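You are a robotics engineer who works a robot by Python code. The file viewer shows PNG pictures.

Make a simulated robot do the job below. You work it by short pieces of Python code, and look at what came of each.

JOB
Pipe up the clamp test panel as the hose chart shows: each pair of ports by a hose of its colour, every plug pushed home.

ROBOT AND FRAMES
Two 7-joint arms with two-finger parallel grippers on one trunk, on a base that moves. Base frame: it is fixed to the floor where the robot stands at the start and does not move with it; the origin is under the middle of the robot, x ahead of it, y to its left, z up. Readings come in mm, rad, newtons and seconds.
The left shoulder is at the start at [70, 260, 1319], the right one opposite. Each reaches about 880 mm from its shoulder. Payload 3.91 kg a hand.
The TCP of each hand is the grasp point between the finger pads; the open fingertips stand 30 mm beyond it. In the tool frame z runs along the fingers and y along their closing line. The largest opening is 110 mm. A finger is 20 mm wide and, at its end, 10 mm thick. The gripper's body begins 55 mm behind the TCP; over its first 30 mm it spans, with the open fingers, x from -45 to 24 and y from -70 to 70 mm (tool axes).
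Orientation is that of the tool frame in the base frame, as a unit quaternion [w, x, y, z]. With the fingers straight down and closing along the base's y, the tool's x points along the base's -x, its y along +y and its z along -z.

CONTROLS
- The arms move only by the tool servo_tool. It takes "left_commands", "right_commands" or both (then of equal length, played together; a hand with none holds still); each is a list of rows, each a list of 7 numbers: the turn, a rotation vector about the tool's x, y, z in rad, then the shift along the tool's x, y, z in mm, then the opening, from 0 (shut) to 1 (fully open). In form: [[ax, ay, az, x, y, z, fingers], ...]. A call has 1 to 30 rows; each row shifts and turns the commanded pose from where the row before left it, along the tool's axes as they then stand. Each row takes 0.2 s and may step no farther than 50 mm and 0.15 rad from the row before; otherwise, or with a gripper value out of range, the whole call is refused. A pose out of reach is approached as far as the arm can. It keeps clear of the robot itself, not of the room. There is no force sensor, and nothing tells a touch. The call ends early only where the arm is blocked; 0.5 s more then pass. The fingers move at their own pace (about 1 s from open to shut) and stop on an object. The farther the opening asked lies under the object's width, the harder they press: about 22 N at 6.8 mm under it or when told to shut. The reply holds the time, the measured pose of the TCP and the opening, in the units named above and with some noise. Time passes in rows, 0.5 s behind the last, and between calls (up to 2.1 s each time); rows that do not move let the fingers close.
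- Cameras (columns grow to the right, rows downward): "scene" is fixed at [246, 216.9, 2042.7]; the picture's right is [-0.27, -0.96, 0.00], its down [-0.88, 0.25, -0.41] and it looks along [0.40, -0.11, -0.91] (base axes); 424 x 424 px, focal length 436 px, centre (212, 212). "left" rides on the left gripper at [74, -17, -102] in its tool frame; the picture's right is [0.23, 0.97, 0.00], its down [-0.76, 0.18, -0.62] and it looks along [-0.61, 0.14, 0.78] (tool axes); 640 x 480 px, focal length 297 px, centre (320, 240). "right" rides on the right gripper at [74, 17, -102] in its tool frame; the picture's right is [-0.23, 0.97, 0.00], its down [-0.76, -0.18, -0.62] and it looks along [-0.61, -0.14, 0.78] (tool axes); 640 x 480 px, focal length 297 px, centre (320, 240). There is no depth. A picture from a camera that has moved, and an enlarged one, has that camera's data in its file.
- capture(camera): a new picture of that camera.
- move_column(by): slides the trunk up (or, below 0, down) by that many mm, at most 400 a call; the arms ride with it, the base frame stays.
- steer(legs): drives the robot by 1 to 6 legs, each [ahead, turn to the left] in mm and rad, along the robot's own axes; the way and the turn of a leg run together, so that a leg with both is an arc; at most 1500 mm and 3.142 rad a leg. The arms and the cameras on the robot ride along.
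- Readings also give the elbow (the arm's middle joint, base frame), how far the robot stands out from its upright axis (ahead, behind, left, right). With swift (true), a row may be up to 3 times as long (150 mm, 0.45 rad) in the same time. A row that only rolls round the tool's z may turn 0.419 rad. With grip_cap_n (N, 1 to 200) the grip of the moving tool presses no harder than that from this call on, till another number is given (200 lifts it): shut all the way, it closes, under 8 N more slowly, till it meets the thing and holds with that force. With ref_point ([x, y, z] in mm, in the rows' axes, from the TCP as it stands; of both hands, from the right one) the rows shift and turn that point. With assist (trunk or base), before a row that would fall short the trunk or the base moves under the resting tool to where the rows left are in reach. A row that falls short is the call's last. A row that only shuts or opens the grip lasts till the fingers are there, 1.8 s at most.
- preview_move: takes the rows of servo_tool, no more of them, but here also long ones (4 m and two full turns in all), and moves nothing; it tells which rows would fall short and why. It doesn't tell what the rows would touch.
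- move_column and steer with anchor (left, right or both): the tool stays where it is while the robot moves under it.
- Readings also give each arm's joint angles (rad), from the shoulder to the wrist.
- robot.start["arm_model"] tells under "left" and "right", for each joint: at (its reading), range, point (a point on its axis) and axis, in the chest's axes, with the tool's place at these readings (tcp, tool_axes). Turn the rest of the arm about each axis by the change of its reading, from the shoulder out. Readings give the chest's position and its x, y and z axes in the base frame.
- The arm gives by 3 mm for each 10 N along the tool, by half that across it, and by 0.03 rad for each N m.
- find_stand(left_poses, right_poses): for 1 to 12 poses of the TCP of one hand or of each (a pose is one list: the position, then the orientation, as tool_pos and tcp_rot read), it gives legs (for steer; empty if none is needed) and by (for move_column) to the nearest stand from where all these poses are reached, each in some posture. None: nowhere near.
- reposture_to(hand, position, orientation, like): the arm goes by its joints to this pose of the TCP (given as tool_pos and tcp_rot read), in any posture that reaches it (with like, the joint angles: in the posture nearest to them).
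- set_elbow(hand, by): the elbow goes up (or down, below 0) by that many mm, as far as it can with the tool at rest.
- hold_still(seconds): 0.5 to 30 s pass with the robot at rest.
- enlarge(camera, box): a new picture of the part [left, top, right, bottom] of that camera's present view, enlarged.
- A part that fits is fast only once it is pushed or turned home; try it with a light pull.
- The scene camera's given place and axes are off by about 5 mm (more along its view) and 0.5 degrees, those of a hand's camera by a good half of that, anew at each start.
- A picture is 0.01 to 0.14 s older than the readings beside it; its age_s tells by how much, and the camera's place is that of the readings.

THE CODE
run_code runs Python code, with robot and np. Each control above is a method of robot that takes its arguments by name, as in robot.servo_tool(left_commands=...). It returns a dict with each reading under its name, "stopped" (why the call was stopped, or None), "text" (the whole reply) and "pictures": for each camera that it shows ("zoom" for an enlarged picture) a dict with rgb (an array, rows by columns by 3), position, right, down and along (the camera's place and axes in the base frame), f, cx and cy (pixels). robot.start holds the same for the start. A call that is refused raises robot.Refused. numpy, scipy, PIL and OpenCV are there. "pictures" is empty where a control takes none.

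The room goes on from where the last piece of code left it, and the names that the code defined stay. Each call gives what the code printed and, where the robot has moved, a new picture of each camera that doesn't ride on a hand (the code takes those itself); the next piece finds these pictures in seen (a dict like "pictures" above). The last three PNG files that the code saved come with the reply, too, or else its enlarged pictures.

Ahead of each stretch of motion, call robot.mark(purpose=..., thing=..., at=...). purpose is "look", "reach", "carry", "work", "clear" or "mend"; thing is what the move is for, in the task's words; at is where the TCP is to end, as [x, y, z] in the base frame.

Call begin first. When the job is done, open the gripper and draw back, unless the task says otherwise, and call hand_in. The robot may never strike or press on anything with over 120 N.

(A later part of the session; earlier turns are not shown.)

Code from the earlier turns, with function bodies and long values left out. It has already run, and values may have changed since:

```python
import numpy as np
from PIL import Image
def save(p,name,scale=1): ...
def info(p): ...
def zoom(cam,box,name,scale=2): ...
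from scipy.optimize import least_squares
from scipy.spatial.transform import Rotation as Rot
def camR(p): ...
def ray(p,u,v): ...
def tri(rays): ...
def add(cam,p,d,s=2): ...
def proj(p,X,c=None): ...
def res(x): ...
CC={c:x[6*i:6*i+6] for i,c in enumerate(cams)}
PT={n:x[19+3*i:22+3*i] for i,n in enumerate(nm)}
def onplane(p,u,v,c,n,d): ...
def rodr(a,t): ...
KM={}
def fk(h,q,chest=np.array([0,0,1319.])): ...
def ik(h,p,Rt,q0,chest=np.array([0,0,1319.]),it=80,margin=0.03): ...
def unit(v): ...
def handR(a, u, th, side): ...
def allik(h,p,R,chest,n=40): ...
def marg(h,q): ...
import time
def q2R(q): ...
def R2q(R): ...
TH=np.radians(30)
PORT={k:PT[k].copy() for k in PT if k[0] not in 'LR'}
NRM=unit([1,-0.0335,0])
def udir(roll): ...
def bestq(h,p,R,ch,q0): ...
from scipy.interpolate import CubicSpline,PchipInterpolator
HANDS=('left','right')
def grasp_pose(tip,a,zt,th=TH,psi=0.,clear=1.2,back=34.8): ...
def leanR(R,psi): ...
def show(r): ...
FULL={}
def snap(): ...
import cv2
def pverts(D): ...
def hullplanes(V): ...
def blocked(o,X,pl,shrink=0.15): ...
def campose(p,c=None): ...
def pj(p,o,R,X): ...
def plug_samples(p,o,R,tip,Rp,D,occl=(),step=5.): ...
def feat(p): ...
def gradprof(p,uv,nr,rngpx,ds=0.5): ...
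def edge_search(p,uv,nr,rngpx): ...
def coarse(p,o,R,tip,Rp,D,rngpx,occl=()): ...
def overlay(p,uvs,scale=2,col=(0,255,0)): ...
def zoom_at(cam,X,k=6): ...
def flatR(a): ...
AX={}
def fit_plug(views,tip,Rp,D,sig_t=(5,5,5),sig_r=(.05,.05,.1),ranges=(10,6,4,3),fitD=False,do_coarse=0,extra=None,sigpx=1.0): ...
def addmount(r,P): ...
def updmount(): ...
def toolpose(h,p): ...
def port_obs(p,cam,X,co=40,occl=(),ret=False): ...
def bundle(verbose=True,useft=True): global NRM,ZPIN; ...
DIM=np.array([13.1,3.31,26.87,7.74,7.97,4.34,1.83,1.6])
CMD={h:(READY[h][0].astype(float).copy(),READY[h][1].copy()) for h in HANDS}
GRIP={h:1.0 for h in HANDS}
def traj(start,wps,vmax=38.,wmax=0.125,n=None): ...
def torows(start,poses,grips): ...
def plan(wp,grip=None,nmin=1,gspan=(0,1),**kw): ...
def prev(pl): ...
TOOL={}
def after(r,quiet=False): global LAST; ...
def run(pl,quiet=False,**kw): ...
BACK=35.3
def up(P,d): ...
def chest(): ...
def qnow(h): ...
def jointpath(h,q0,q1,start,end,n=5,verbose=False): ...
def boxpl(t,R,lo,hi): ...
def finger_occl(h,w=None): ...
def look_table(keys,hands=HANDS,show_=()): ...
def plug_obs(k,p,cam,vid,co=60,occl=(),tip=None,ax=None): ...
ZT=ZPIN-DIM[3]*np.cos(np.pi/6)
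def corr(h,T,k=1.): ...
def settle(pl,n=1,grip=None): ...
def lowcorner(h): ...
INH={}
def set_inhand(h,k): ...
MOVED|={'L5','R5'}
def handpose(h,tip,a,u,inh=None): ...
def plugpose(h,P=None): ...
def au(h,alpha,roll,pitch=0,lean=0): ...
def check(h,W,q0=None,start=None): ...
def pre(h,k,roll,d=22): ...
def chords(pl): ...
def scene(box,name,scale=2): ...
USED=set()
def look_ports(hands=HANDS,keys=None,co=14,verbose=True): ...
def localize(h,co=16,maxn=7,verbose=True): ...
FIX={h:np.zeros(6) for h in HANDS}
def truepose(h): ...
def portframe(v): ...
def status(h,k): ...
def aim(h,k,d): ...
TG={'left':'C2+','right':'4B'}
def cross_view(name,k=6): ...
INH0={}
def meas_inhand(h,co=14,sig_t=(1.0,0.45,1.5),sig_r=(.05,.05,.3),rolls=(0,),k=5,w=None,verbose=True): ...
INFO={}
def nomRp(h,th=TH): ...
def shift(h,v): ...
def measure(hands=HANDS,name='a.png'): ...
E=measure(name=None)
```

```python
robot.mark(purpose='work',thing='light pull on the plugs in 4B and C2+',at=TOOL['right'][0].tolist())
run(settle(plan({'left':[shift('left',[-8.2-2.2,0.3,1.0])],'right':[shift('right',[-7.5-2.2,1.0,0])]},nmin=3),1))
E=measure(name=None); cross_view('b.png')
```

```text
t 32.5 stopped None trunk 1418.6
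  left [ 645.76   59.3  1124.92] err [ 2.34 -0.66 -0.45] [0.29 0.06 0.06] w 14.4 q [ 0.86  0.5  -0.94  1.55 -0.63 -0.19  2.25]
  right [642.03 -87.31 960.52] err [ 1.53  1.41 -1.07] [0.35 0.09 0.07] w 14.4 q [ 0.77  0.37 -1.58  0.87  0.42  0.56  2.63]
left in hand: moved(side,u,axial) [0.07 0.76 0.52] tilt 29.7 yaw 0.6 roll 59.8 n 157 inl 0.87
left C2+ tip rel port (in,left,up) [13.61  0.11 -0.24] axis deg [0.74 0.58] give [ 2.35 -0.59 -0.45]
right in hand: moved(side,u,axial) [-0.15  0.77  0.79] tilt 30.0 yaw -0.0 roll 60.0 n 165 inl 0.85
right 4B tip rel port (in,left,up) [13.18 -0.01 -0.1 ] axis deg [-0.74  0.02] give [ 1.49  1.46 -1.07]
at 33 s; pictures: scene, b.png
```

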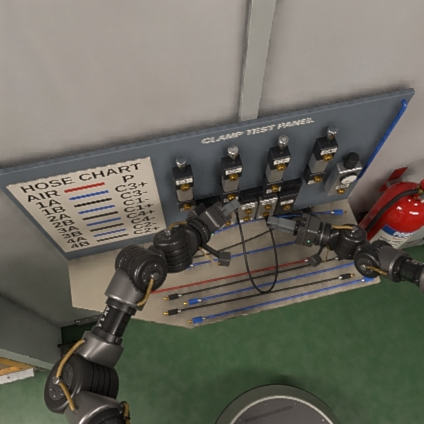

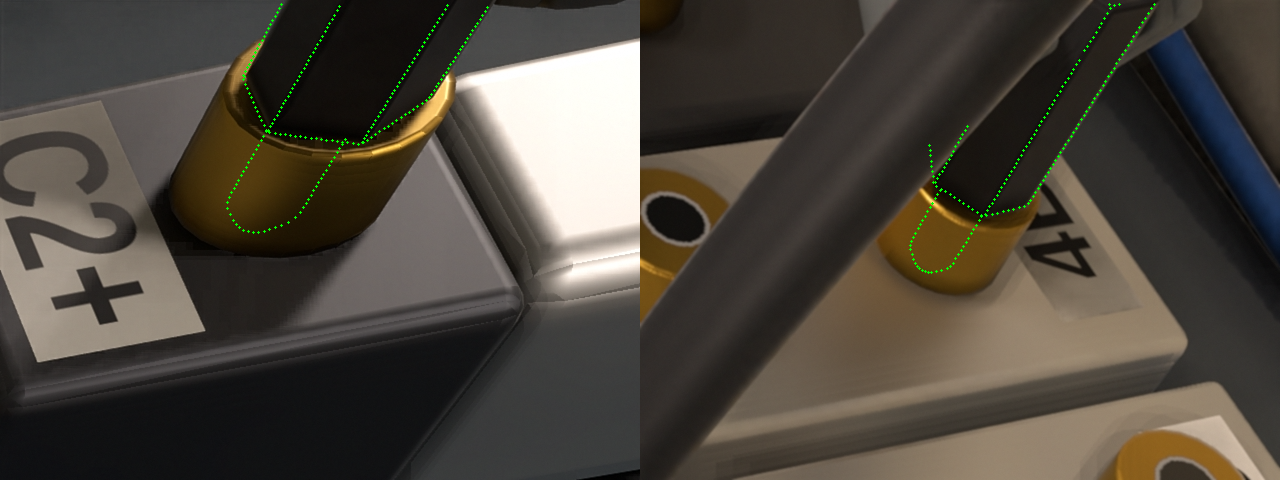

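```python
from scipy.optimize import minimize
LH=448.
def rod(F0,t0,F1,t1,twist=0.,init=None,lg=260.,n=28,obst=()):
    """clamped elastic hose from F0 (leaving along t0) to F1 (leaving along t1); lg: gravity bending length"""
    l=LH/n; t0=unit(t0);t1=unit(t1)
    if init is None:
        s=np.linspace(0,1,n+1)[:,None]; k=0.42*LH
        init=(1-s)**3*F0+3*(1-s)**2*s*(F0+k*t0)+3*(1-s)*s**2*(F1+k*t1)+s**3*F1
    def f(x):
        P=np.vstack([F0,x.reshape(-1,3),F1]); T=np.diff(P,axis=0); Ln=np.linalg.norm(T,axis=1); U=np.vstack([t0,T/Ln[:,None],-t1]); K=np.diff(U,axis=0); K[[0,-1]]*=np.sqrt(2)
        r=[K.ravel()/np.sqrt(l),(Ln-l)*0.3,np.sqrt(2*l*(P[1:-1,2]-600)/lg**3),0.2*np.clip(ZT+3-P[1:-1,2],0,None)*(P[1:-1,0]>445)]
        return np.concatenate(r)
    s=least_squares(f,init[1:-1].ravel(),max_nfev=150,x_scale=10.); return np.vstack([F0,s.x.reshape(-1,3),F1])
def arch(a,b,**kw): return rod(PORT[a]-34.6*NRM,-NRM,PORT[b]-34.6*NRM,-NRM,**kw)
z=scene([170,180,330,340],'a.png'); im=np.array(Image.open('a.png'))
for lg,col in((150,(255,0,0)),(200,(255,255,0)),(400,(0,255,0))):
    t0=time.time();A=arch('4B','C2+',lg=lg); print(lg,A[14],time.time()-t0)
    for u in proj(z,A,CC['scene']): cv2.circle(im,(int(u[0]*2),int(u[1]*2)),2,col,-1)
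Image.fromarray(im).save('a.png')
```

```text
150 [ 467.77   14.21 1009.58] 0.2803053855895996
200 [ 464.06    2.13 1024.9 ] 0.24672651290893555
400 [ 463.08   -6.02 1034.98] 0.1855936050415039
at 33 s; pictures: a.png
```

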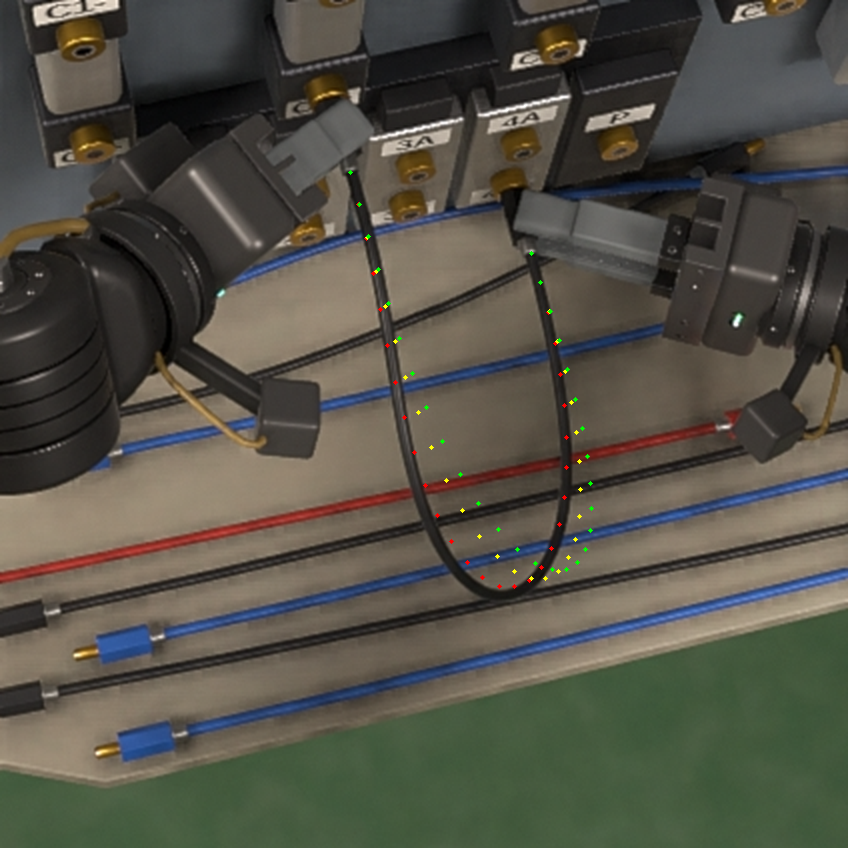

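```python
ARCH={'4B':arch('4B','C2+',lg=145)}
def dense(A,k=4): t=np.arange(len(A)); s=np.linspace(0,len(A)-1,(len(A)-1)*k+1); return CubicSpline(t,A)(s)
def hand_boxes(h,w):
    sy=-17 if h=='left' else 17; w=w/2
    return dict(fing=((-10,-w-10,-55),(10,w+10,30)),fing2=((-11,-w-17,-55),(11,w+17,10)),rail=((-45,-52,-85),(24,52,-55)),body=((-38,-32,-120),(30,32,-80)),cam=((64,sy-17,-130),(102,sy+17,-92)),stalk=((35,sy*0.5-10,-140),(75,sy*0.5+10,-115)))
def sd_box(X,lo,hi):
    c=(np.array(lo)+hi)/2;e=(np.array(hi)-lo)/2;q=np.abs(X-c)-e; return np.linalg.norm(np.maximum(q,0),axis=-1)+np.minimum(q.max(-1),0)
def sd_cyl(X,c,ax,r,hl):
    d=X-c;a=d@ax;rr=np.linalg.norm(d-a[...,None]*ax,axis=-1);q=np.stack([rr-r,np.abs(a)-hl],-1); return np.linalg.norm(np.maximum(q,0),axis=-1)+np.minimum(q.max(-1),0)
def arm_cyls(P,q,h):
    x,R,J,A=fk(h,q,chest()); J=J+(P[0]-x); f=unit(J[4]-J[3])
    return dict(flange=(P[0]-135*P[1][:,2],P[1][:,2],43,18),w6=(J[5],A[5],42,44),w5=(J[4],A[4],42,44),fore=((J[3]+J[4])/2,f,42,110),elbow=(J[3],A[3],55,55))
def env_sd(X):
    d=X[...,0]-0.029*X[...,1]; Y=np.stack([d,X[...,1],X[...,2]],-1); p0=673.7; out=[]
    B=[((440,-345,ZT-20),(760,500,ZT)),((717,-347,ZT),(760,500,1360)),((p0+9,-155,930),(720,130,1065)),((p0+9,-293,985),(720,-243,1140)),((p0-3,-290,1045),(720,-246,1090))]
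    B+=[((p0+9,y-19,1085),(720,y+19,1300)) for y in(146.7,38.7,-69.2,-177.2)]
    for lo,hi in B: out.append(sd_box(Y,lo,hi))
    for k in PORT: out.append(sd_cyl(X,PORT[k]+(5*NRM if k not in USED else -12*NRM),NRM,9.5,5 if k not in USED else 22) if k not in IGN else out[0])
    out.append(np.linalg.norm(np.stack([X[...,0]-660,X[...,1]+470,np.clip(X[...,2]-950,0,None)],-1),axis=-1)-95)
    return np.min(out,0)
IGN=set()
def surf_box(lo,hi,st=14):
    g=[np.linspace(a,b,max(2,int((b-a)/st)+2)) for a,b in zip(lo,hi)]; X=np.stack(np.meshgrid(*g),-1).reshape(-1,3); return X[sd_box(X,lo,hi)>-1e-6]
def surf_cyl(c,ax,r,hl):
    e1=unit(np.cross(ax,[0.3,0.5,0.81]));e2=np.cross(ax,e1);t=np.arange(16)*np.pi/8; ring=np.cos(t)[:,None]*e1+np.sin(t)[:,None]*e2
    return np.vstack([c+r*ring+a*ax for a in np.linspace(-hl,hl,5)])
def clearance(h,P,q,w,arches=None,skipf=False):
    Bx=hand_boxes(h,w);Cy=arm_cyls(P,q,h); e={};a={}
    for n_,(lo,hi) in Bx.items():
        if skipf and n_.startswith('fing'): continue
        e[n_]=env_sd(surf_box(lo,hi)@P[1].T+P[0]).min()
    for n_,c in Cy.items(): e[n_]=env_sd(surf_cyl(*c)).min()
    for k,A in (ARCH if arches is None else arches).items():
        X=dense(A); Xl=(X-P[0])@P[1]
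        for n_,(lo,hi) in Bx.items(): a[k+':'+n_]=sd_box(Xl,lo,hi).min()-3
        for n_,c in Cy.items(): a[k+':'+n_]=sd_cyl(X,*c).min()-3
    return e,a
def track(h,poses,q0=None):
    q=qnow(h) if q0 is None else np.array(q0); Q=[];OK=[]
    for P in poses:
        m=KM[h]; 
        for _ in range(2):
            x,R,Jp,A=fk(h,q,chest()); J=np.vstack([np.cross(A,x-Jp).T/300,A.T]); nv=np.linalg.svd(J)[2][-1]
            g=np.exp(-(q-m['rng'][:,0])/0.2)-np.exp(-(m['rng'][:,1]-q)/0.2); q=q+nv*np.clip(0.3*(nv@g),-0.05,0.05)
            q,ok=ik(h,P[0],P[1],q,chest(),it=30,margin=0.0)
        Q.append(q);OK.append(ok)
    return Q,OK
def audit(pl,arches=None,q0=None,every=1,full=False):
    Qe={}
    for h,(poses,g) in pl.items():
        Q,OK=track(h,poses,None if q0 is None else q0[h]); Qe[h]=Q[-1]; s1=[];s2=[]
        for i in range(0,len(poses),every):
            e,a=clearance(h,poses[i],Q[i],max(14,g[i]*110),arches); ke=min(e,key=e.get); s1.append('%d%s'%(e[ke],'('+ke+')' if e[ke]<15 else ''))
            if a: ka=min(a,key=a.get); s2.append('%d%s'%(a[ka],'('+ka+')' if a[ka]<5 else ''))
        print(h,'ik',all(OK),'min margin',round(min(marg(h,q) for q in Q),2),'end q',Q[-1]); print('   env ',' '.join(s1)); print('   hose',' '.join(s2))
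    return Qe
USED|={'4B','C2+'}
def backoff(h,du=30,dn=6):
    t,R=CMD[h]; a=R@INH[h][1][:,2]; u=unit(-R[:,2]+(R[:,2]@a)*a); return (t+du*u-dn*a,R)
G={'left':grasp_pose(PT['L6'],AX['L6'],ZT,back=BACK,clear=1.2,psi=np.radians(6)),'right':grasp_pose(PT['R6'],AX['R6'],ZT,back=BACK,clear=1.2)}
ZT=ZPIN-DIM[3]*np.cos(np.pi/6); print(ZT)
G={'left':grasp_pose(PT['L6'],AX['L6'],ZT,back=BACK,clear=0.5,psi=np.radians(6)),'right':grasp_pose(PT['R6'],AX['R6'],ZT,back=BACK,clear=1.2)}
wp={'left':[backoff('left'),handpose('left',(622,170,1090),*au('left',72,50)),handpose('left',(610,235,985),*au('left',35,24)),up(G['left'],45),up(G['left'],25)],
    'right':[backoff('right'),handpose('right',(615,-190,960),*au('right',70,-62)),handpose('right',(600,-300,935),*au('right',33,-27)),up(G['right'],45),up(G['right'],25)]}
GR0=dict(GRIP); GRIP.update(left=24/110,right=24/110); pl=plan(wp); GRIP.update(GR0)
IGN={'4B','C2+'}; audit(pl); IGN=set(); prev(pl)
audit({h:([G[h]],[23/110]) for h in HANDS},q0={h:np.array([.78,.05,-.7,.66,-.5,-1.5,2.5]) for h in HANDS})
for h in HANDS: print({k:round(v) for k,v in clearance(h,G[h],track(h,[G[h]],[.78,.05,-.7,.66,-.5,-1.5,2.5])[0][0],23)[0].items()})
```

```text
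850.1658778472579
left ik True min margin 0.24 end q [ 0.78 -0.04 -0.78  0.72 -0.35 -1.57  2.49]
   env  19 33 43 57 67 70 69 72 78 84 92 98 95 93 87 79 68 50 32 15 12(rail) 11(rail)
   hose 8 32 50 68 84 95 104 103 88 74 60 50 41 29 17 23 26 10 -9(4B:w6) -23(4B:w6) -13(4B:w6) -2(4B:w6)
right ik True min margin 0.27 end q [ 0.72  0.16 -0.56  0.84 -0.5  -1.62  2.41]
   env  19 23 44 62 75 80 82 83 78 74 73 73 70 68 67 59 48 37 24 11(rail) 3(rail) 7(w6)
   hose 11 40 63 78 89 99 110 122 135 132 127 122 116 109 103 98 93 90 88 85 80 77
preview n=22: every row is in reach
left ik True min margin 0.32 end q [ 0.82 -0.08 -0.83  0.55 -0.34 -1.44  2.52]
   env  0(fing)
   hose 11
right ik True min margin 0.5 end q [ 0.76  0.14 -0.64  0.69 -0.51 -1.5   2.47]
   env  1(fing)
   hose 78
{'fing': 0, 'fing2': 16, 'rail': 13, 'body': 33, 'cam': 31, 'stalk': 46, 'flange': 27, 'w6': 20, 'w5': 60, 'fore': 101, 'elbow': 252}
{'fing': 1, 'fing2': 18, 'rail': 14, 'body': 23, 'cam': 30, 'stalk': 46, 'flange': 21, 'w6': 15, 'w5': 59, 'fore': 93, 'elbow': 252}
at 33 s; pictures: scene
```

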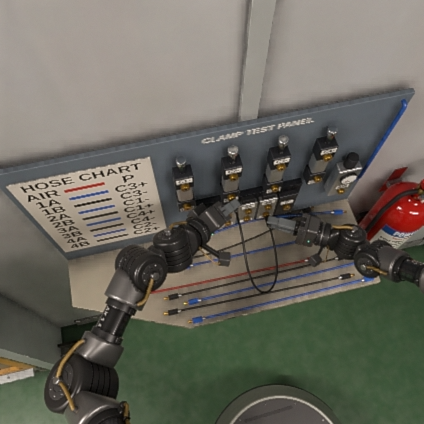

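```python
def off(P,v): return (P[0]+np.array(v,float),P[1])
ZT=850.1
G={'left':grasp_pose(PT['L6'],AX['L6'],ZT,back=BACK,clear=0.2,psi=np.radians(5)),'right':grasp_pose(PT['R6'],AX['R6'],ZT,back=BACK,clear=1.0)}
def release_rows(hands=HANDS,w=25):
    """ease the pull, then open"""
    out={}
    for h in hands:
        g=portframe(TOOL[h][0]-CMD[h][0]); P=shift(h,[np.clip(g[0],0,3),0,0]); out[h]=([P,P],np.array([0.,w/110]))
    return out
def after_plan(pl0,fn):
    C0=dict(CMD);G0=dict(GRIP)
    for h,(po,g) in pl0.items(): CMD[h]=po[-1];GRIP[h]=g[-1]
    try: pl1=fn()
    finally: CMD.update(C0);GRIP.update(G0)
    n0=len(next(iter(pl0.values()))[0]);n1=len(next(iter(pl1.values()))[0]);out={}
    for h in set(pl0)|set(pl1):
        a=pl0.get(h,([CMD[h]]*n0,np.full(n0,GRIP[h]))); b=pl1.get(h,([a[0][-1]]*n1,np.full(n1,a[1][-1]))); out[h]=(list(a[0])+list(b[0]),np.r_[a[1],b[1]])
    return out
def mk():
    wp={'left':[backoff('left'),handpose('left',(622,175,1085),*au('left',72,50)),handpose('left',(608,255,975),*au('left',35,24)),off(G['left'],(-14,48,42)),off(G['left'],(-3,18,20))],
    'right':[backoff('right'),handpose('right',(615,-190,960),*au('right',70,-62)),handpose('right',(598,-300,935),*au('right',33,-27)),off(G['right'],(-20,0,38)),off(G['right'],(-5,0,20))]}
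    return plan(wp,grip={h:23/110 for h in HANDS},gspan=(0.5,0.7))
pl=settle(after_plan(release_rows(),mk),1)
IGN={'4B','C2+'}; audit(pl); IGN=set(); prev(pl)
```

```text
right ik True min margin 0.22 end q [ 0.7   0.16 -0.56  0.86 -0.47 -1.63  2.39]
   env  14(fing) 14(fing) 17 22 43 61 75 80 83 83 78 75 74 73 70 68 67 65 59 53 45 34 17 12(w6) 12(w6)
   hose 4(4B:fing) 4(4B:fing) 12 41 63 78 89 99 110 123 136 133 128 122 116 109 103 99 95 92 88 83 78 77 77
left ik True min margin 0.25 end q [ 0.77 -0.01 -0.76  0.75 -0.34 -1.57  2.46]
   env  14(fing) 14(fing) 17 32 42 56 67 70 72 79 85 96 105 109 108 104 95 88 80 72 53 36 26 19 19
   hose 3(4B:fing) 3(4B:fing) 10 33 51 70 87 101 113 106 94 83 74 67 57 45 41 46 52 35 21 14 6 6 7
preview n=25: every row is in reach
at 33 s; pictures: scene
```

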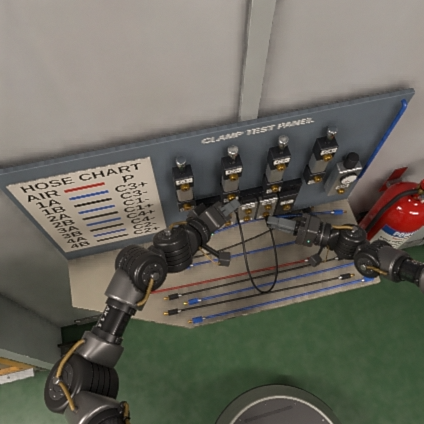

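```python
def sub(pl,a,b=None): return {h:(po[a:b],g[a:b]) for h,(po,g) in pl.items()}
def release(thing,hands=HANDS,w=25,du=32,dn=8):
    robot.mark(purpose='clear',thing=thing,at=backoff(hands[0],du,dn)[0].tolist())
    run(after_plan(release_rows(hands,w),lambda:plan({h:[backoff(h,du,dn)] for h in hands},nmin=2)),quiet=True)
release('plugs in 4B and C2+')
wp={'left':[handpose('left',(622,175,1085),*au('left',72,50)),handpose('left',(608,255,975),*au('left',35,24)),off(G['left'],(-14,48,42)),off(G['left'],(-3,18,20))],
    'right':[handpose('right',(615,-190,960),*au('right',70,-62)),handpose('right',(598,-300,935),*au('right',33,-27)),off(G['right'],(-20,0,38)),off(G['right'],(-5,0,20))]}
pl=settle(plan(wp,grip={h:23/110 for h in HANDS},gspan=(0.5,0.7)),1)
pv=prev(pl)
if 'every row' in pv['text']:
    robot.mark(purpose='reach',thing='plugs of the blue hose for 4A and C2-',at=G['left'][0].tolist())
    run(pl)
def see_plug(h,k,co=30,k_=5):
    """pose of a plug lying on the table, in this hand's own reported frame"""
    z=zoom_at(h,PT[k]-22*AX[k],k_); o,R=campose(z,CC[h]); oc=finger_occl(h)
    t,Rq,_,inf=fit_plug([(z,o,R,oc)],PT[k],flatR(AX[k]),DIM,sig_t=(3,0.7,3),sig_r=(.01,.06,.03),do_coarse=co,ranges=(12,8,6,4,3,3),sigpx=1.6)
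    print(k,'seen',t,'d',t-PT[k],'yaw',np.degrees(np.cross(AX[k],Rq[:,2])[2]).round(1),'n',inf['n'],'inl',round(inf['inl'],2))
    return t,unit(Rq[:,2]*[1,1,0]),overlay(z,plug_samples(z,o,R,t,Rq,DIM,oc)[1],1)
SP={h:see_plug(h,k) for h,k in(('left','L6'),('right','R6'))}
Image.fromarray(np.hstack([SP[h][2] for h in HANDS])).save('a.png'); scene([130,130,370,370],'c.png');
```

```text
preview n=21: every row is in reach
t 38.9 stopped None trunk 1417.8
  left [616.61 181.6  904.12] err [-1.6  -0.3   1.48] [ 0.08 -0.04  0.05] w 23.2 q [ 0.79 -0.01 -0.75  0.72 -0.49 -1.56  2.59]
  right [ 604.97 -294.58  902.05] err [-0.05  2.27 -0.04] [-0.05 -0.05 -0.11] w 23.0 q [ 0.74  0.16 -0.56  0.8  -0.66 -1.6   2.56]
L6 seen [624.62 205.05 856.86] d [-0.12 -0.4   0.07] yaw 0.1 n 320 inl 0.71
R6 seen [ 608.49 -337.44  857.3 ] d [-0.35  1.02  0.41] yaw -1.2 n 260 inl 0.8
at 39 s; pictures: scene, a.png, c.png
```

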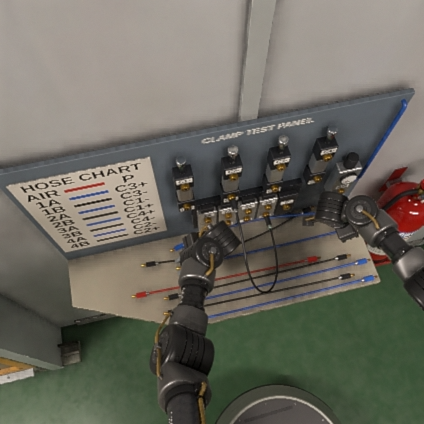

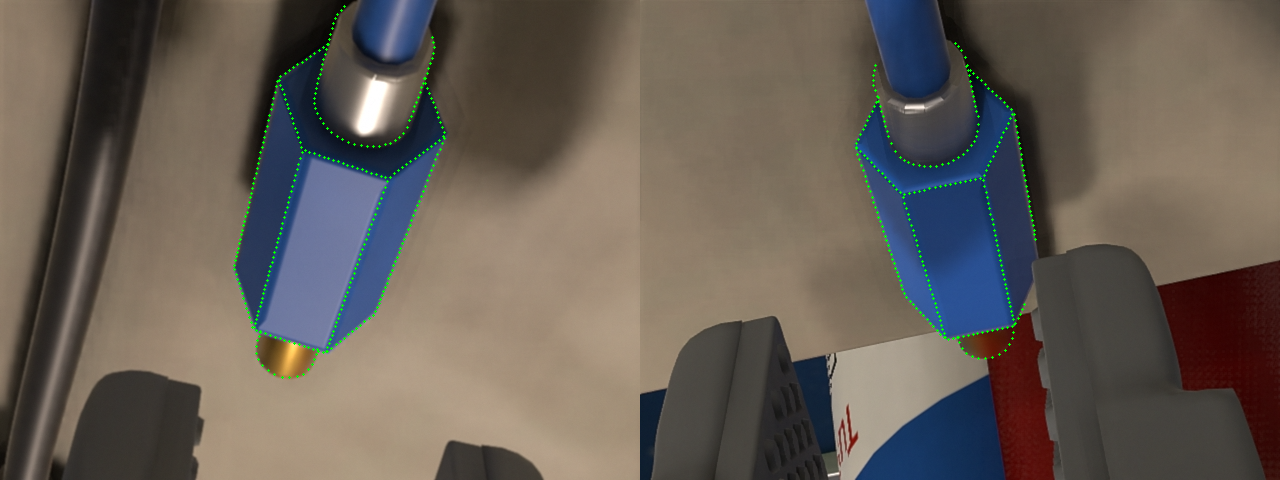

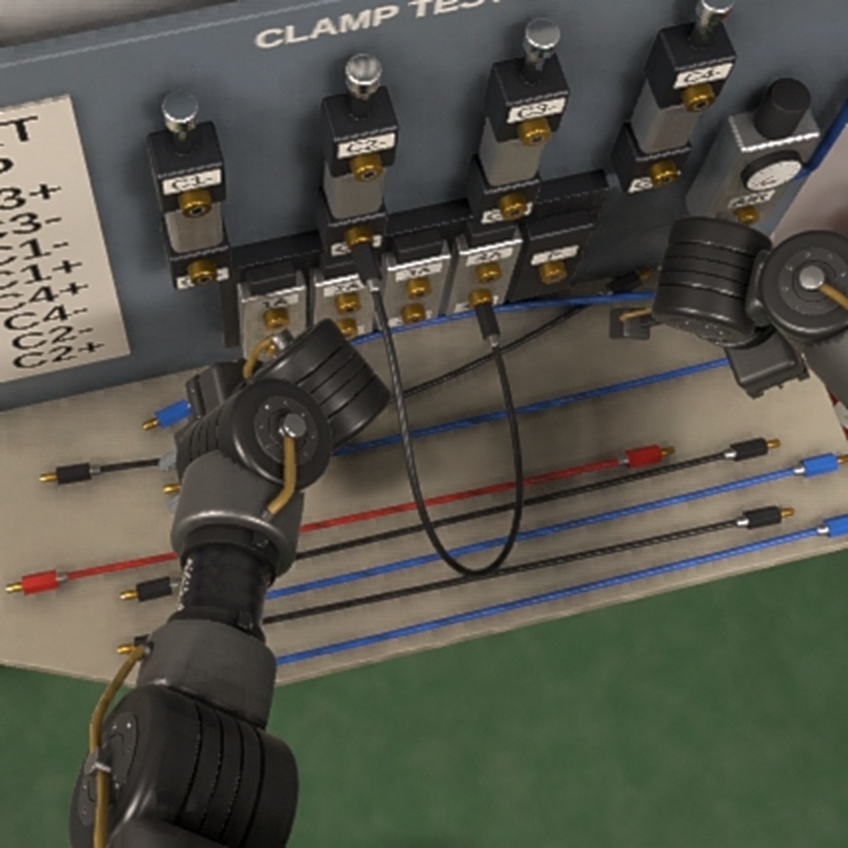

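```python
def grab(G,keys,mids=None,k=0.4):
    wp={}
    for h in G:
        T=corr(h,G[h],k); wp[h]=([off(T,mids[h])] if mids and h in mids else [])+[T]
    pl=settle(plan(wp,nmin=4),1); pl=settle(pl,1,grip={h:0. for h in G}); run(pl)
    ims=[]
    for h in G:
        t,R=TOOL[h]; tip=(SP[h][0]*[1,1,0]+[0,0,ZPIN]-t)@R; tip[1]=0.3; INH0[h]=(tip,nomRp(h)); print(h,'corner above table',round(lowcorner(h)[2]-ZT,1),'tip',tip)
        ims.append(meas_inhand(h,rolls=(0,.2,-.2),sig_t=(1,0.7,1.5))); INH0[h]=INH[h]; MOVED.add(keys[h])
    Image.fromarray(np.hstack(ims)).save('a.png')
G={'left':grasp_pose(SP['left'][0],AX['L6'],ZT,back=BACK,clear=0.2,psi=np.radians(5)),'right':grasp_pose(SP['right'][0],AX['R6'],ZT,back=BACK,clear=1.0)}
grab(G,{'left':'L6','right':'R6'},mids={'left':(0,9,13),'right':(0,0,13)})
```

```text
t 41.0 stopped None trunk 1417.4
  left [621.88 162.76 884.56] err [ 0.13 -0.86  2.51] [-0.24 -0.39  0.15] w 14.5 q [ 0.84 -0.1  -0.83  0.5  -0.37 -1.42  2.54]
  right [ 609.   -295.44  882.89] err [-0.68  1.29  0.8 ] [-0.09 -0.08 -0.05] w 14.3 q [ 0.77  0.14 -0.65  0.68 -0.58 -1.49  2.53]
left corner above table 3.6 tip [-23.03   0.3   45.08]
left in hand: moved(side,u,axial) [-0.35  0.2  -1.18] tilt 30.2 yaw -0.3 roll 52.6 n 200 inl 0.8
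right corner above table 1.8 tip [-23.31   0.3   43.57]
right in hand: moved(side,u,axial) [-0.7   0.77 -0.43] tilt 30.4 yaw -0.9 roll 59.4 n 206 inl 0.93
at 41 s; pictures: scene, a.png
```

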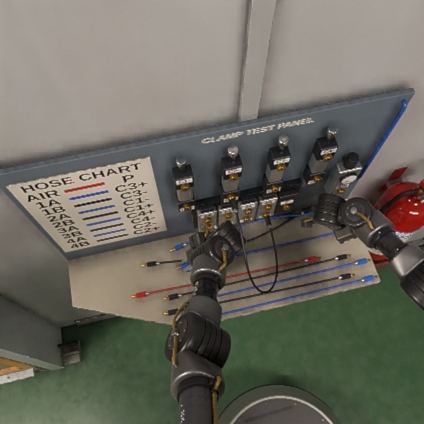

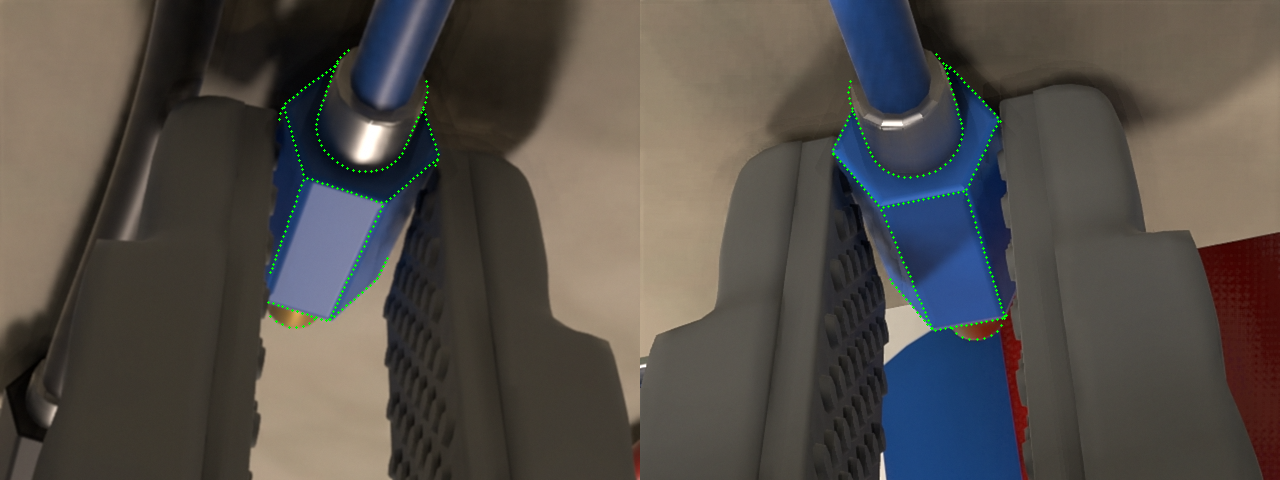

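```python
def hose_audit(pl,arches=None,every=2,fixed=None):
    ar=ARCH if arches is None else arches; n=len(next(iter(pl.values()))[0]); A=None; out=[]; prevF=None; shapes=[]
    for i in list(range(0,n,every))+([n-1] if (n-1)%every else []):
        F={}
        for h in HANDS:
            if fixed and h in fixed: F[h]=(PORT[fixed[h]]-34.6*NRM,-NRM); continue
            t,a=plugpose(h,pl[h][0][i] if h in pl else CMD[h]); F[h]=(t-48*a,-a)
        if A is None and np.linalg.norm(F['left'][0]-F['right'][0])>420: s=np.linspace(0,1,29)[:,None]; A=F['left'][0]*(1-s)+F['right'][0]*s-np.sin(np.pi*s)**2*np.array([8,0,8])
        elif A is not None: s=np.linspace(0,1,29)[:,None]; A=A+(F['left'][0]-A[0])*(1-s)+(F['right'][0]-A[-1])*s
        A=rod(*F['left'],*F['right'],init=A,lg=145); X=dense(A); shapes.append(A)
        m=X[:,0]>435; d={k:np.linalg.norm(X[:,None]-dense(B)[None],axis=-1).min()-6 for k,B in ar.items()}; k=min(d,key=d.get) if d else ''
        own=min(sd_box((X-P[0])@P[1],*hand_boxes(h,14)[b]).min() for h in HANDS if not(fixed and h in fixed) for P in [pl[h][0][i] if h in pl else CMD[h]] for b in('cam','rail','stalk'))-3
        out.append('%d: chord %d mid(%d,%d,%d) low %d arch %d%s own %d'%(i,np.linalg.norm(A[0]-A[-1]),*A[14],X[m,2].min()-3-ZT if m.any() else 999,d.get(k,999),k,own))
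    print('\n'.join(out)); return shapes
wp={'left':[off(CMD['left'],(-8,10,16)),handpose('left',(600,238,903),*au('left',12,10,-6)),handpose('left',(580,228,925),*au('left',38,26,-10)),handpose('left',(585,170,990),*au('left',66,45,-5)),handpose('left',(608,95,1130),*au('left',85,58)),handpose('left',(628,48,1203),*au('left',91,60)),pre('left','C2-',60,14)],
    'right':[off(CMD['right'],(-10,11,16)),handpose('right',(578,-300,900),*au('right',15,-12,-6)),handpose('right',(562,-262,915),*au('right',41,-36,-10)),handpose('right',(572,-205,940),*au('right',68,-62,-5)),handpose('right',(600,-125,985),*au('right',87,-80)),handpose('right',(628,-72,1006),*au('right',89,-85)),pre('right','4A',-85,14)]}
pl=plan(wp); audit(pl,every=2); hose_audit(pl); prev(pl);
```

```text
left ik True min margin 0.33 end q [ 0.88  0.45 -0.62  1.76 -1.03 -0.35  2.46]
   env  14(fing) 48 58 65 79 100 114 106 73 70 44
   hose 6 21 44 44 67 80 94 72 45 56 79
right ik True min margin 0.3 end q [ 0.54  0.45 -0.91  1.25 -0.24  0.39  2.12]
   env  15 39 45 50 55 61 67 77 83 66 25
   hose 67 66 79 101 124 143 135 117 92 46 28
0: chord 446 mid(609,-57,853) low 0 arch 974B own 59
2: chord 452 mid(582,-35,901) low 44 arch 454B own 58
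4: chord 442 mid(543,-28,903) low 50 arch 404B own 60
6: chord 431 mid(503,-22,910) low 56 arch 374B own 61
8: chord 415 mid(472,-17,919) low 65 arch 394B own 61
10: chord 387 mid(444,-16,928) low 72 arch 484B own 61
12: chord 355 mid(423,-16,940) low 79 arch 534B own 61
14: chord 325 mid(412,-11,969) low 93 arch 424B own 61
16: chord 296 mid(411,-5,1009) low 111 arch 414B own 61
18: chord 253 mid(411,4,1056) low 137 arch 584B own 60
20: chord 229 mid(437,12,1088) low 153 arch 434B own 59
21: chord 228 mid(450,12,1090) low 153 arch 414B own 59
preview n=22: every row is in reach
at 41 s; pictures: scene
```

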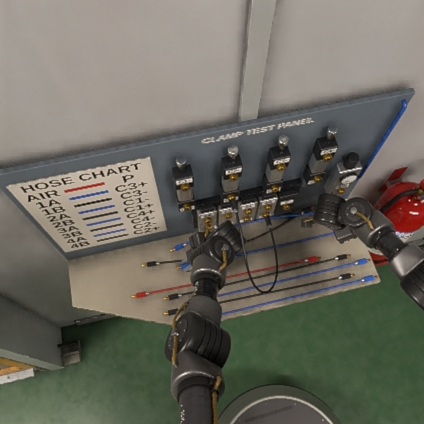

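```python
def slacken(pl):
    out={h:(list(pl[h][0]),pl[h][1]) for h in pl}; cs=[]
    for i in range(len(pl['left'][0])):
        F={};A={}
        for h in HANDS: t,a=plugpose(h,pl[h][0][i]);F[h]=t-48*a;A[h]=a
        d=F['left']-F['right'];c=np.linalg.norm(d);d=d/c; a1=np.arccos(np.clip(A['left']@d,-1,1));a2=np.arccos(np.clip(-A['right']@d,-1,1)); al=np.sqrt((a1**2+a2**2)/2)
        cmax=LH-2.5-0.85*LH*(1-np.sinc(al/np.pi)); e=max(0,c-cmax)/2
        out['left'][0][i]=off(pl['left'][0][i],-e*d); out['right'][0][i]=off(pl['right'][0][i],e*d); cs.append(round(2*e))
    print('slack added',cs); return out
pl=settle(slacken(plan(wp)),1); chords(pl); pv=prev(pl)
TG={'left':'C2-','right':'4A'}
if 'every row' in pv['text']:
    robot.mark(purpose='carry',thing='blue hose to ports 4A and C2-',at=wp['right'][-1][0].tolist())
    run(pl); E=measure()
    Image.fromarray(np.hstack([FULL[h]['rgb'] for h in HANDS]).astype(np.uint8)).save('b.png'); scene([130,130,370,370],'c.png')
```

```text
slack added [1, 5, 9, 7, 6, 6, 7, 7, 5, 0, 0, 0, 0, 0, 0, 0, 0, 0, 0, 0, 0, 0]
chord [445. 445. 443. 441. 436. 431. 425. 418. 411. 402. 387. 371. 355. 340. 326. 312. 296. 277. 253. 235. 230. 229. 229.]
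angL [ 0.  4. 11. 17. 23. 29. 34. 39. 44. 50. 55. 61. 66. 71. 74. 77. 80. 84. 87. 89. 90. 90. 90.]
angR [ 1.  5. 10. 15. 21. 26. 31. 37. 42. 47. 51. 56. 61. 67. 73. 79. 85. 89. 91. 91. 90. 90. 90.]
preview n=23: every row is in reach
t 46.0 stopped None trunk 1417.2
  left [ 618.63   62.67 1226.44] err [-1.62 -1.13  1.07] [ 0.08 -0.07  0.15] w 14.5 q [ 0.89  0.46 -0.65  1.77 -1.   -0.35  2.48]
  right [ 612.49  -86.86 1010.48] err [-2.9   1.68  0.62] [0.04 0.01 0.11] w 14.3 q [ 0.58  0.48 -1.03  1.26 -0.14  0.39  2.19]
left in hand: moved(side,u,axial) [ 0.22  0.19 -0.25] tilt 29.7 yaw 0.0 roll 54.3 n 189 inl 0.89
left C2- tip rel port (in,left,up) [-14.84  -0.13   0.45] axis deg [0.66 0.07] give [-1.59 -1.18  1.07]
right in hand: moved(side,u,axial) [-0.07 -0.17 -0.81] tilt 31.0 yaw -1.1 roll 59.8 n 198 inl 0.85
right 4A tip rel port (in,left,up) [-15.74   2.21   0.84] axis deg [ 0.67 -0.27] give [-2.95  1.6   0.62]
at 46 s; pictures: scene, a.png, b.png, c.png
```

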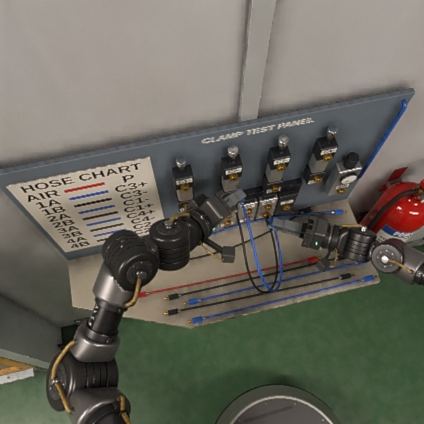

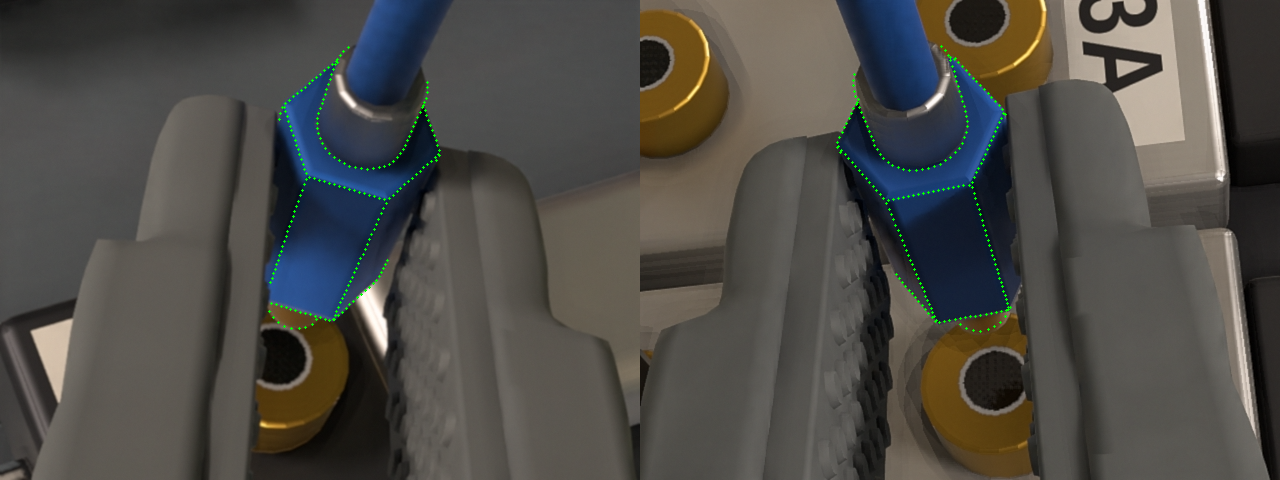

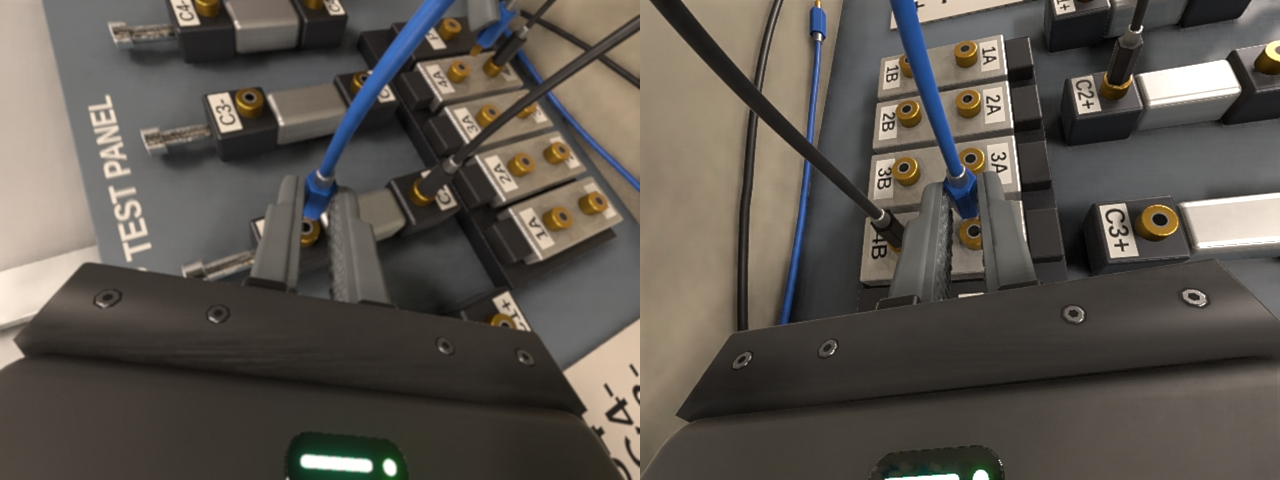

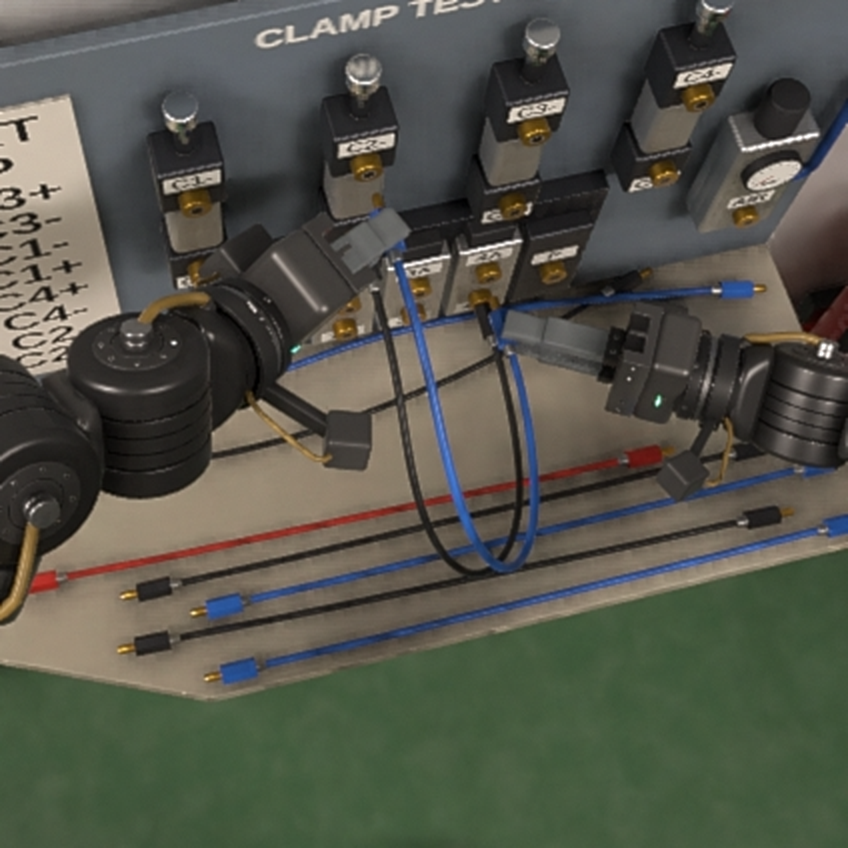

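```python
def cdepth(h,E): return E[h][0]-portframe(TOOL[h][0]-CMD[h][0])[0]
def line_up(hands,E,d=-3.0):
    wp={}
    for h in hands:
        T=aim(h,TG[h],E[h][0]); T=(T[0]+(d-cdepth(h,E))*NRM,T[1]); wp[h]=[T]
    run(settle(plan(wp,nmin=3),1),quiet=True); return measure(hands)
def push(hands,E,depth=21.8):
    poses={}
    for h in hands:
        D=depth-cdepth(h,E); s=np.array([.1,.22,.36,.5,.64,.77,.88,.96,1.,1.]); lat=np.clip(s/0.1,0,1)
        poses[h]=([shift(h,[D*a,-0.7*E[h][1]*b,-0.7*E[h][2]*b]) for a,b in zip(s,lat)],np.zeros(len(s)))
    run(poses,quiet=True); return measure(hands)
def pull(hands,thing,amt=2.5):
    robot.mark(purpose='work',thing='light pull on '+thing,at=TOOL[hands[0]][0].tolist()); wp={}
    for h in hands:
        g=portframe(TOOL[h][0]-CMD[h][0]); wp[h]=[shift(h,[g[0]-amt,0.4*g[1],0.4*g[2]])]
    run(settle(plan(wp,nmin=3),1),quiet=True); return measure(hands)
def insert(hands,E,thing):
    robot.mark(purpose='work',thing='push home '+thing,at=aim(hands[0],TG[hands[0]],13.5)[0].tolist())
    print('-- line up'); E=line_up(hands,E)
    if any(np.hypot(*E[h][1:])>1.5 or INFO[h]['inl']<0.6 for h in hands): print('NOT ALIGNED'); return E,False
    print('-- push'); E=push(hands,E)
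    if any(E[h][0]<12.7 for h in hands): print('NOT HOME'); return E,False
    print('-- pull'); E=pull(hands,thing); return E,all(E[h][0]>12.3 for h in hands)
E,ok=insert(HANDS,E,'the blue plugs in 4A and C2-'); print(ok); cross_view('b.png')
```

```text
-- line up
left in hand: moved(side,u,axial) [ 0.26  0.27 -0.24] tilt 29.6 yaw 0.0 roll 54.3 n 199 inl 0.9
left C2- tip rel port (in,left,up) [-4.4  -0.09 -0.71] axis deg [0.31 0.03] give [-0.34  0.04  0.85]
right in hand: moved(side,u,axial) [ 0.06  0.18 -0.45] tilt 30.2 yaw -0.9 roll 59.3 n 197 inl 0.84
right 4A tip rel port (in,left,up) [-5.42 -0.92 -0.57] axis deg [-1.02 -0.06] give [-0.95  2.31  1.6 ]
-- push
left in hand: moved(side,u,axial) [ 0.23  0.23 -0.25] tilt 29.5 yaw -0.1 roll 53.9 n 191 inl 0.87
left C2- tip rel port (in,left,up) [12.78  0.32  0.23] axis deg [-0.42 -0.27] give [-9.8  -0.55  1.19]
right in hand: moved(side,u,axial) [-0.03  0.2  -0.5 ] tilt 30.2 yaw -1.0 roll 0.0 n 184 inl 0.84
right 4A tip rel port (in,left,up) [12.49 -0.4   0.08] axis deg [-0.22 -0.12] give [-8.96  0.83  0.64]
NOT HOME
False
at 50 s; pictures: scene, a.png, b.png
```

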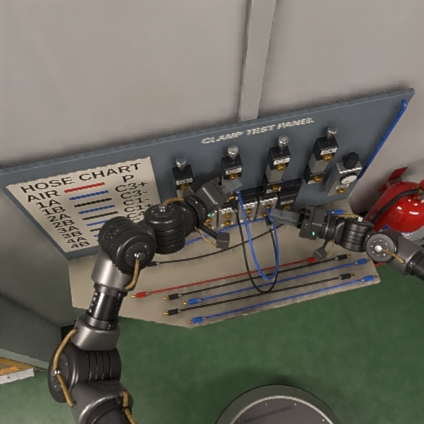

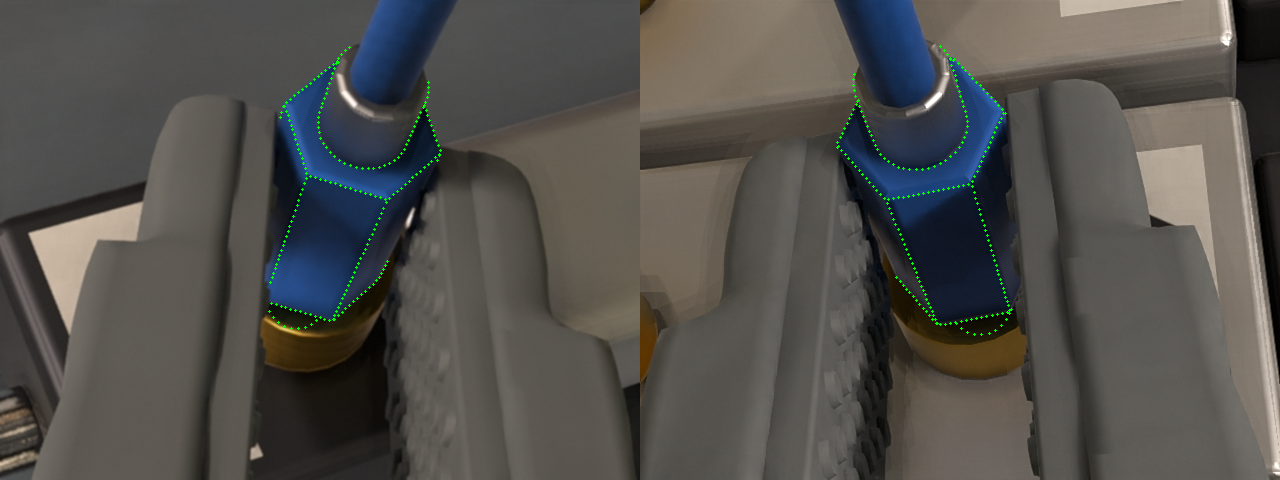

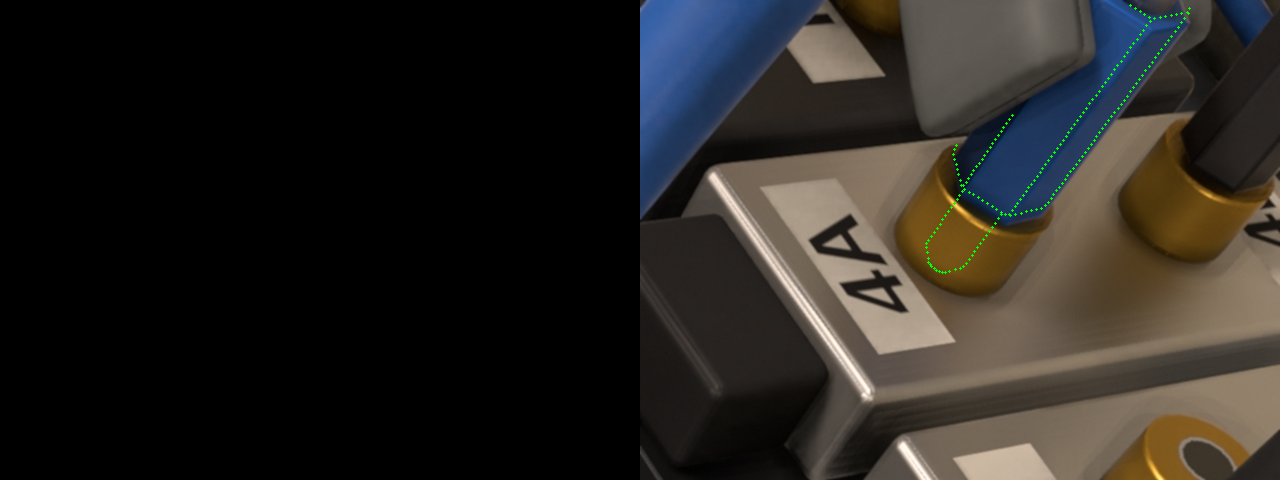

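```python
def seated(k,cam='scene',verbose=True):
    X=PORT[k]; z=zoom_at(cam,X-8*NRM,6)
    if z is None: return None,None
    o,R=campose(z,CC[cam])
    if cam!='scene': x=FIX[cam]; Rw=Rot.from_rotvec(x[3:]).as_matrix(); tc=TOOL[cam][0]; o=tc+Rw@(o-tc)+x[:3]; R=Rw@R
    oc=[hullplanes(surf_cyl(X+7.4*NRM,NRM,9.3,7.))]+finger_occl('left')+finger_occl('right'); best=None
    for d0 in(13.3,11.):
      for ro in(0,.35,.7):
        Rp=flatR(NRM)@Rot.from_rotvec([0,0,ro]).as_matrix()
        try: res=fit_plug([(z,o,R,oc)],X+d0*NRM,Rp,DIM,sig_t=(.15,.15,3),sig_r=(.01,.01,.3),ranges=(5,4,3,2),sigpx=0.8)
        except Exception as e: continue
        if best is None or res[3]['inl']*res[3]['n']>best[3]['inl']*best[3]['n']: best=res
    if best is None: print(k,'hidden'); return None,np.asarray(z['rgb']).astype(np.uint8)
    t,Rq,_,inf=best; d=portframe(t-X)
    if verbose: print(k,cam,'depth',d,'n',inf['n'],'inl',round(inf['inl'],2),'sd',inf['sd'][2].round(2))
    return d[0],overlay(z,plug_samples(z,o,R,t,Rq,DIM,oc)[1],1)
def seated_all(keys,name,cam='scene'):
    FULL['scene']=robot.capture(camera='scene')['pictures']['scene']; ims=[seated(k,cam)[1] for k in keys]; ims=[cv2.resize(i[92:332,92:332],None,fx=1.5,fy=1.5,interpolation=cv2.INTER_CUBIC) if cam=='scene' else i for i in ims if i is not None]
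    while len(ims)%4 and len(ims)>4: ims.append(0*ims[0])
    Image.fromarray(np.vstack([np.hstack(ims[i:i+4]) for i in range(0,len(ims),4)])).save(name)
seated_all(['4B','C2+','4A','C2-'],'a.png'); seated('4A','left');seated('4B','left');seated('C2+','right');seated('C2+','left');
```

```text
4B scene depth [12.92  0.01 -0.  ] n 72 inl 0.94 sd 0.35
C2+ scene depth [12.97 -0.02  0.01] n 54 inl 0.96 sd 0.37
4A scene depth [13.31  0.08 -0.02] n 54 inl 0.98 sd 0.36
C2- scene depth [13.46  0.02 -0.  ] n 40 inl 0.95 sd 0.31
4A left depth [13.61 -0.02  0.  ] n 160 inl 0.94 sd 0.14
4B left depth [12.88 -0.12  0.05] n 223 inl 0.95 sd 0.15
C2+ right depth [13.58  0.07  0.08] n 225 inl 0.92 sd 0.17
C2+ left depth [13.2   0.11  0.03] n 250 inl 0.96 sd 0.19
at 50 s; pictures: a.png
```

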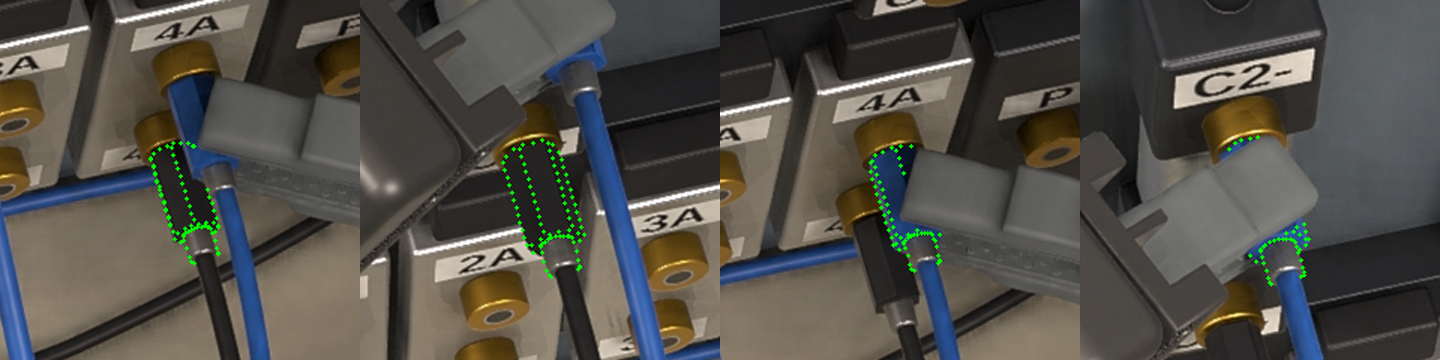

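```python
E=pull(HANDS,'the blue plugs in 4A and C2-'); seated_all(['4A','C2-'],'a.png')
USED|={'4A','C2-'}; ARCH['4A']=arch('4A','C2-',lg=145)
G={'left':grasp_pose(PT['L3'],AX['L3'],ZT,back=BACK,clear=0.8),'right':grasp_pose(PT['R3'],AX['R3'],ZT,back=BACK,clear=0.8)}
def relplan(hands=HANDS,w=25,du=32,dn=8): return after_plan(release_rows(hands,w),lambda:plan({h:[backoff(h,du,dn)] for h in hands},nmin=2))
wp={'left':[handpose('left',(612,170,1140),*au('left',74,50)),handpose('left',(570,262,985),*au('left',37,26)),off(G['left'],(-6,25,45)),up(G['left'],20)],
    'right':[handpose('right',(605,-190,985),*au('right',70,-62)),handpose('right',(555,-275,940),*au('right',33,-27)),off(G['right'],(-4,-8,42)),up(G['right'],20)]}
pl=after_plan(relplan(),lambda:plan(wp,grip={h:23/110 for h in HANDS},gspan=(0.5,0.7)))
IGN={'4A','C2-'}; audit(pl); IGN=set(); prev(pl);
```

```text
left in hand: moved(side,u,axial) [ 0.23  0.24 -0.23] tilt 29.5 yaw -0.0 roll 53.9 n 189 inl 0.86
left C2- tip rel port (in,left,up) [12.79  0.25  0.3 ] axis deg [0.4  0.03] give [ 3.54 -2.07  1.14]
right in hand: moved(side,u,axial) [-0.02  0.18 -0.48] tilt 30.2 yaw -1.0 roll 0.0 n 184 inl 0.84
right 4A tip rel port (in,left,up) [12.4  -0.46  0.03] axis deg [-0.77 -0.01] give [2.02 0.86 0.36]
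4A scene depth [13.26  0.11 -0.02] n 56 inl 0.98 sd 0.35
C2- scene depth [13.25 -0.01  0.01] n 38 inl 0.97 sd 0.35
right ik True min margin 0.08 end q [ 0.52  0.19 -0.81  1.23  0.29 -1.84  1.92]
   env  14(fing) 13(fing) 18 14(fing) 24 44 67 80 91 100 100 95 90 85 80 76 73 70 68 66 64 61 53 33 20
   hose 4(4A:fing) 4(4A:fing) 10 24 35 54 72 89 103 115 127 137 136 129 120 110 99 86 72 61 51 45 42 41 31
left ik True min margin 0.05 end q [ 0.55  0.09 -0.57  1.12 -0.55 -1.81  2.52]
   env  13(fing) 13(fing) 17 21 35 50 60 75 88 90 99 112 125 138 133 120 110 102 94 88 80 70 47 29 20
   hose 6 6 12 26 31 43 64 88 109 116 123 119 111 99 87 77 66 53 46 48 55 50 38 24 16
preview n=25: every row is in reach
at 50 s; pictures: scene, a.png
```

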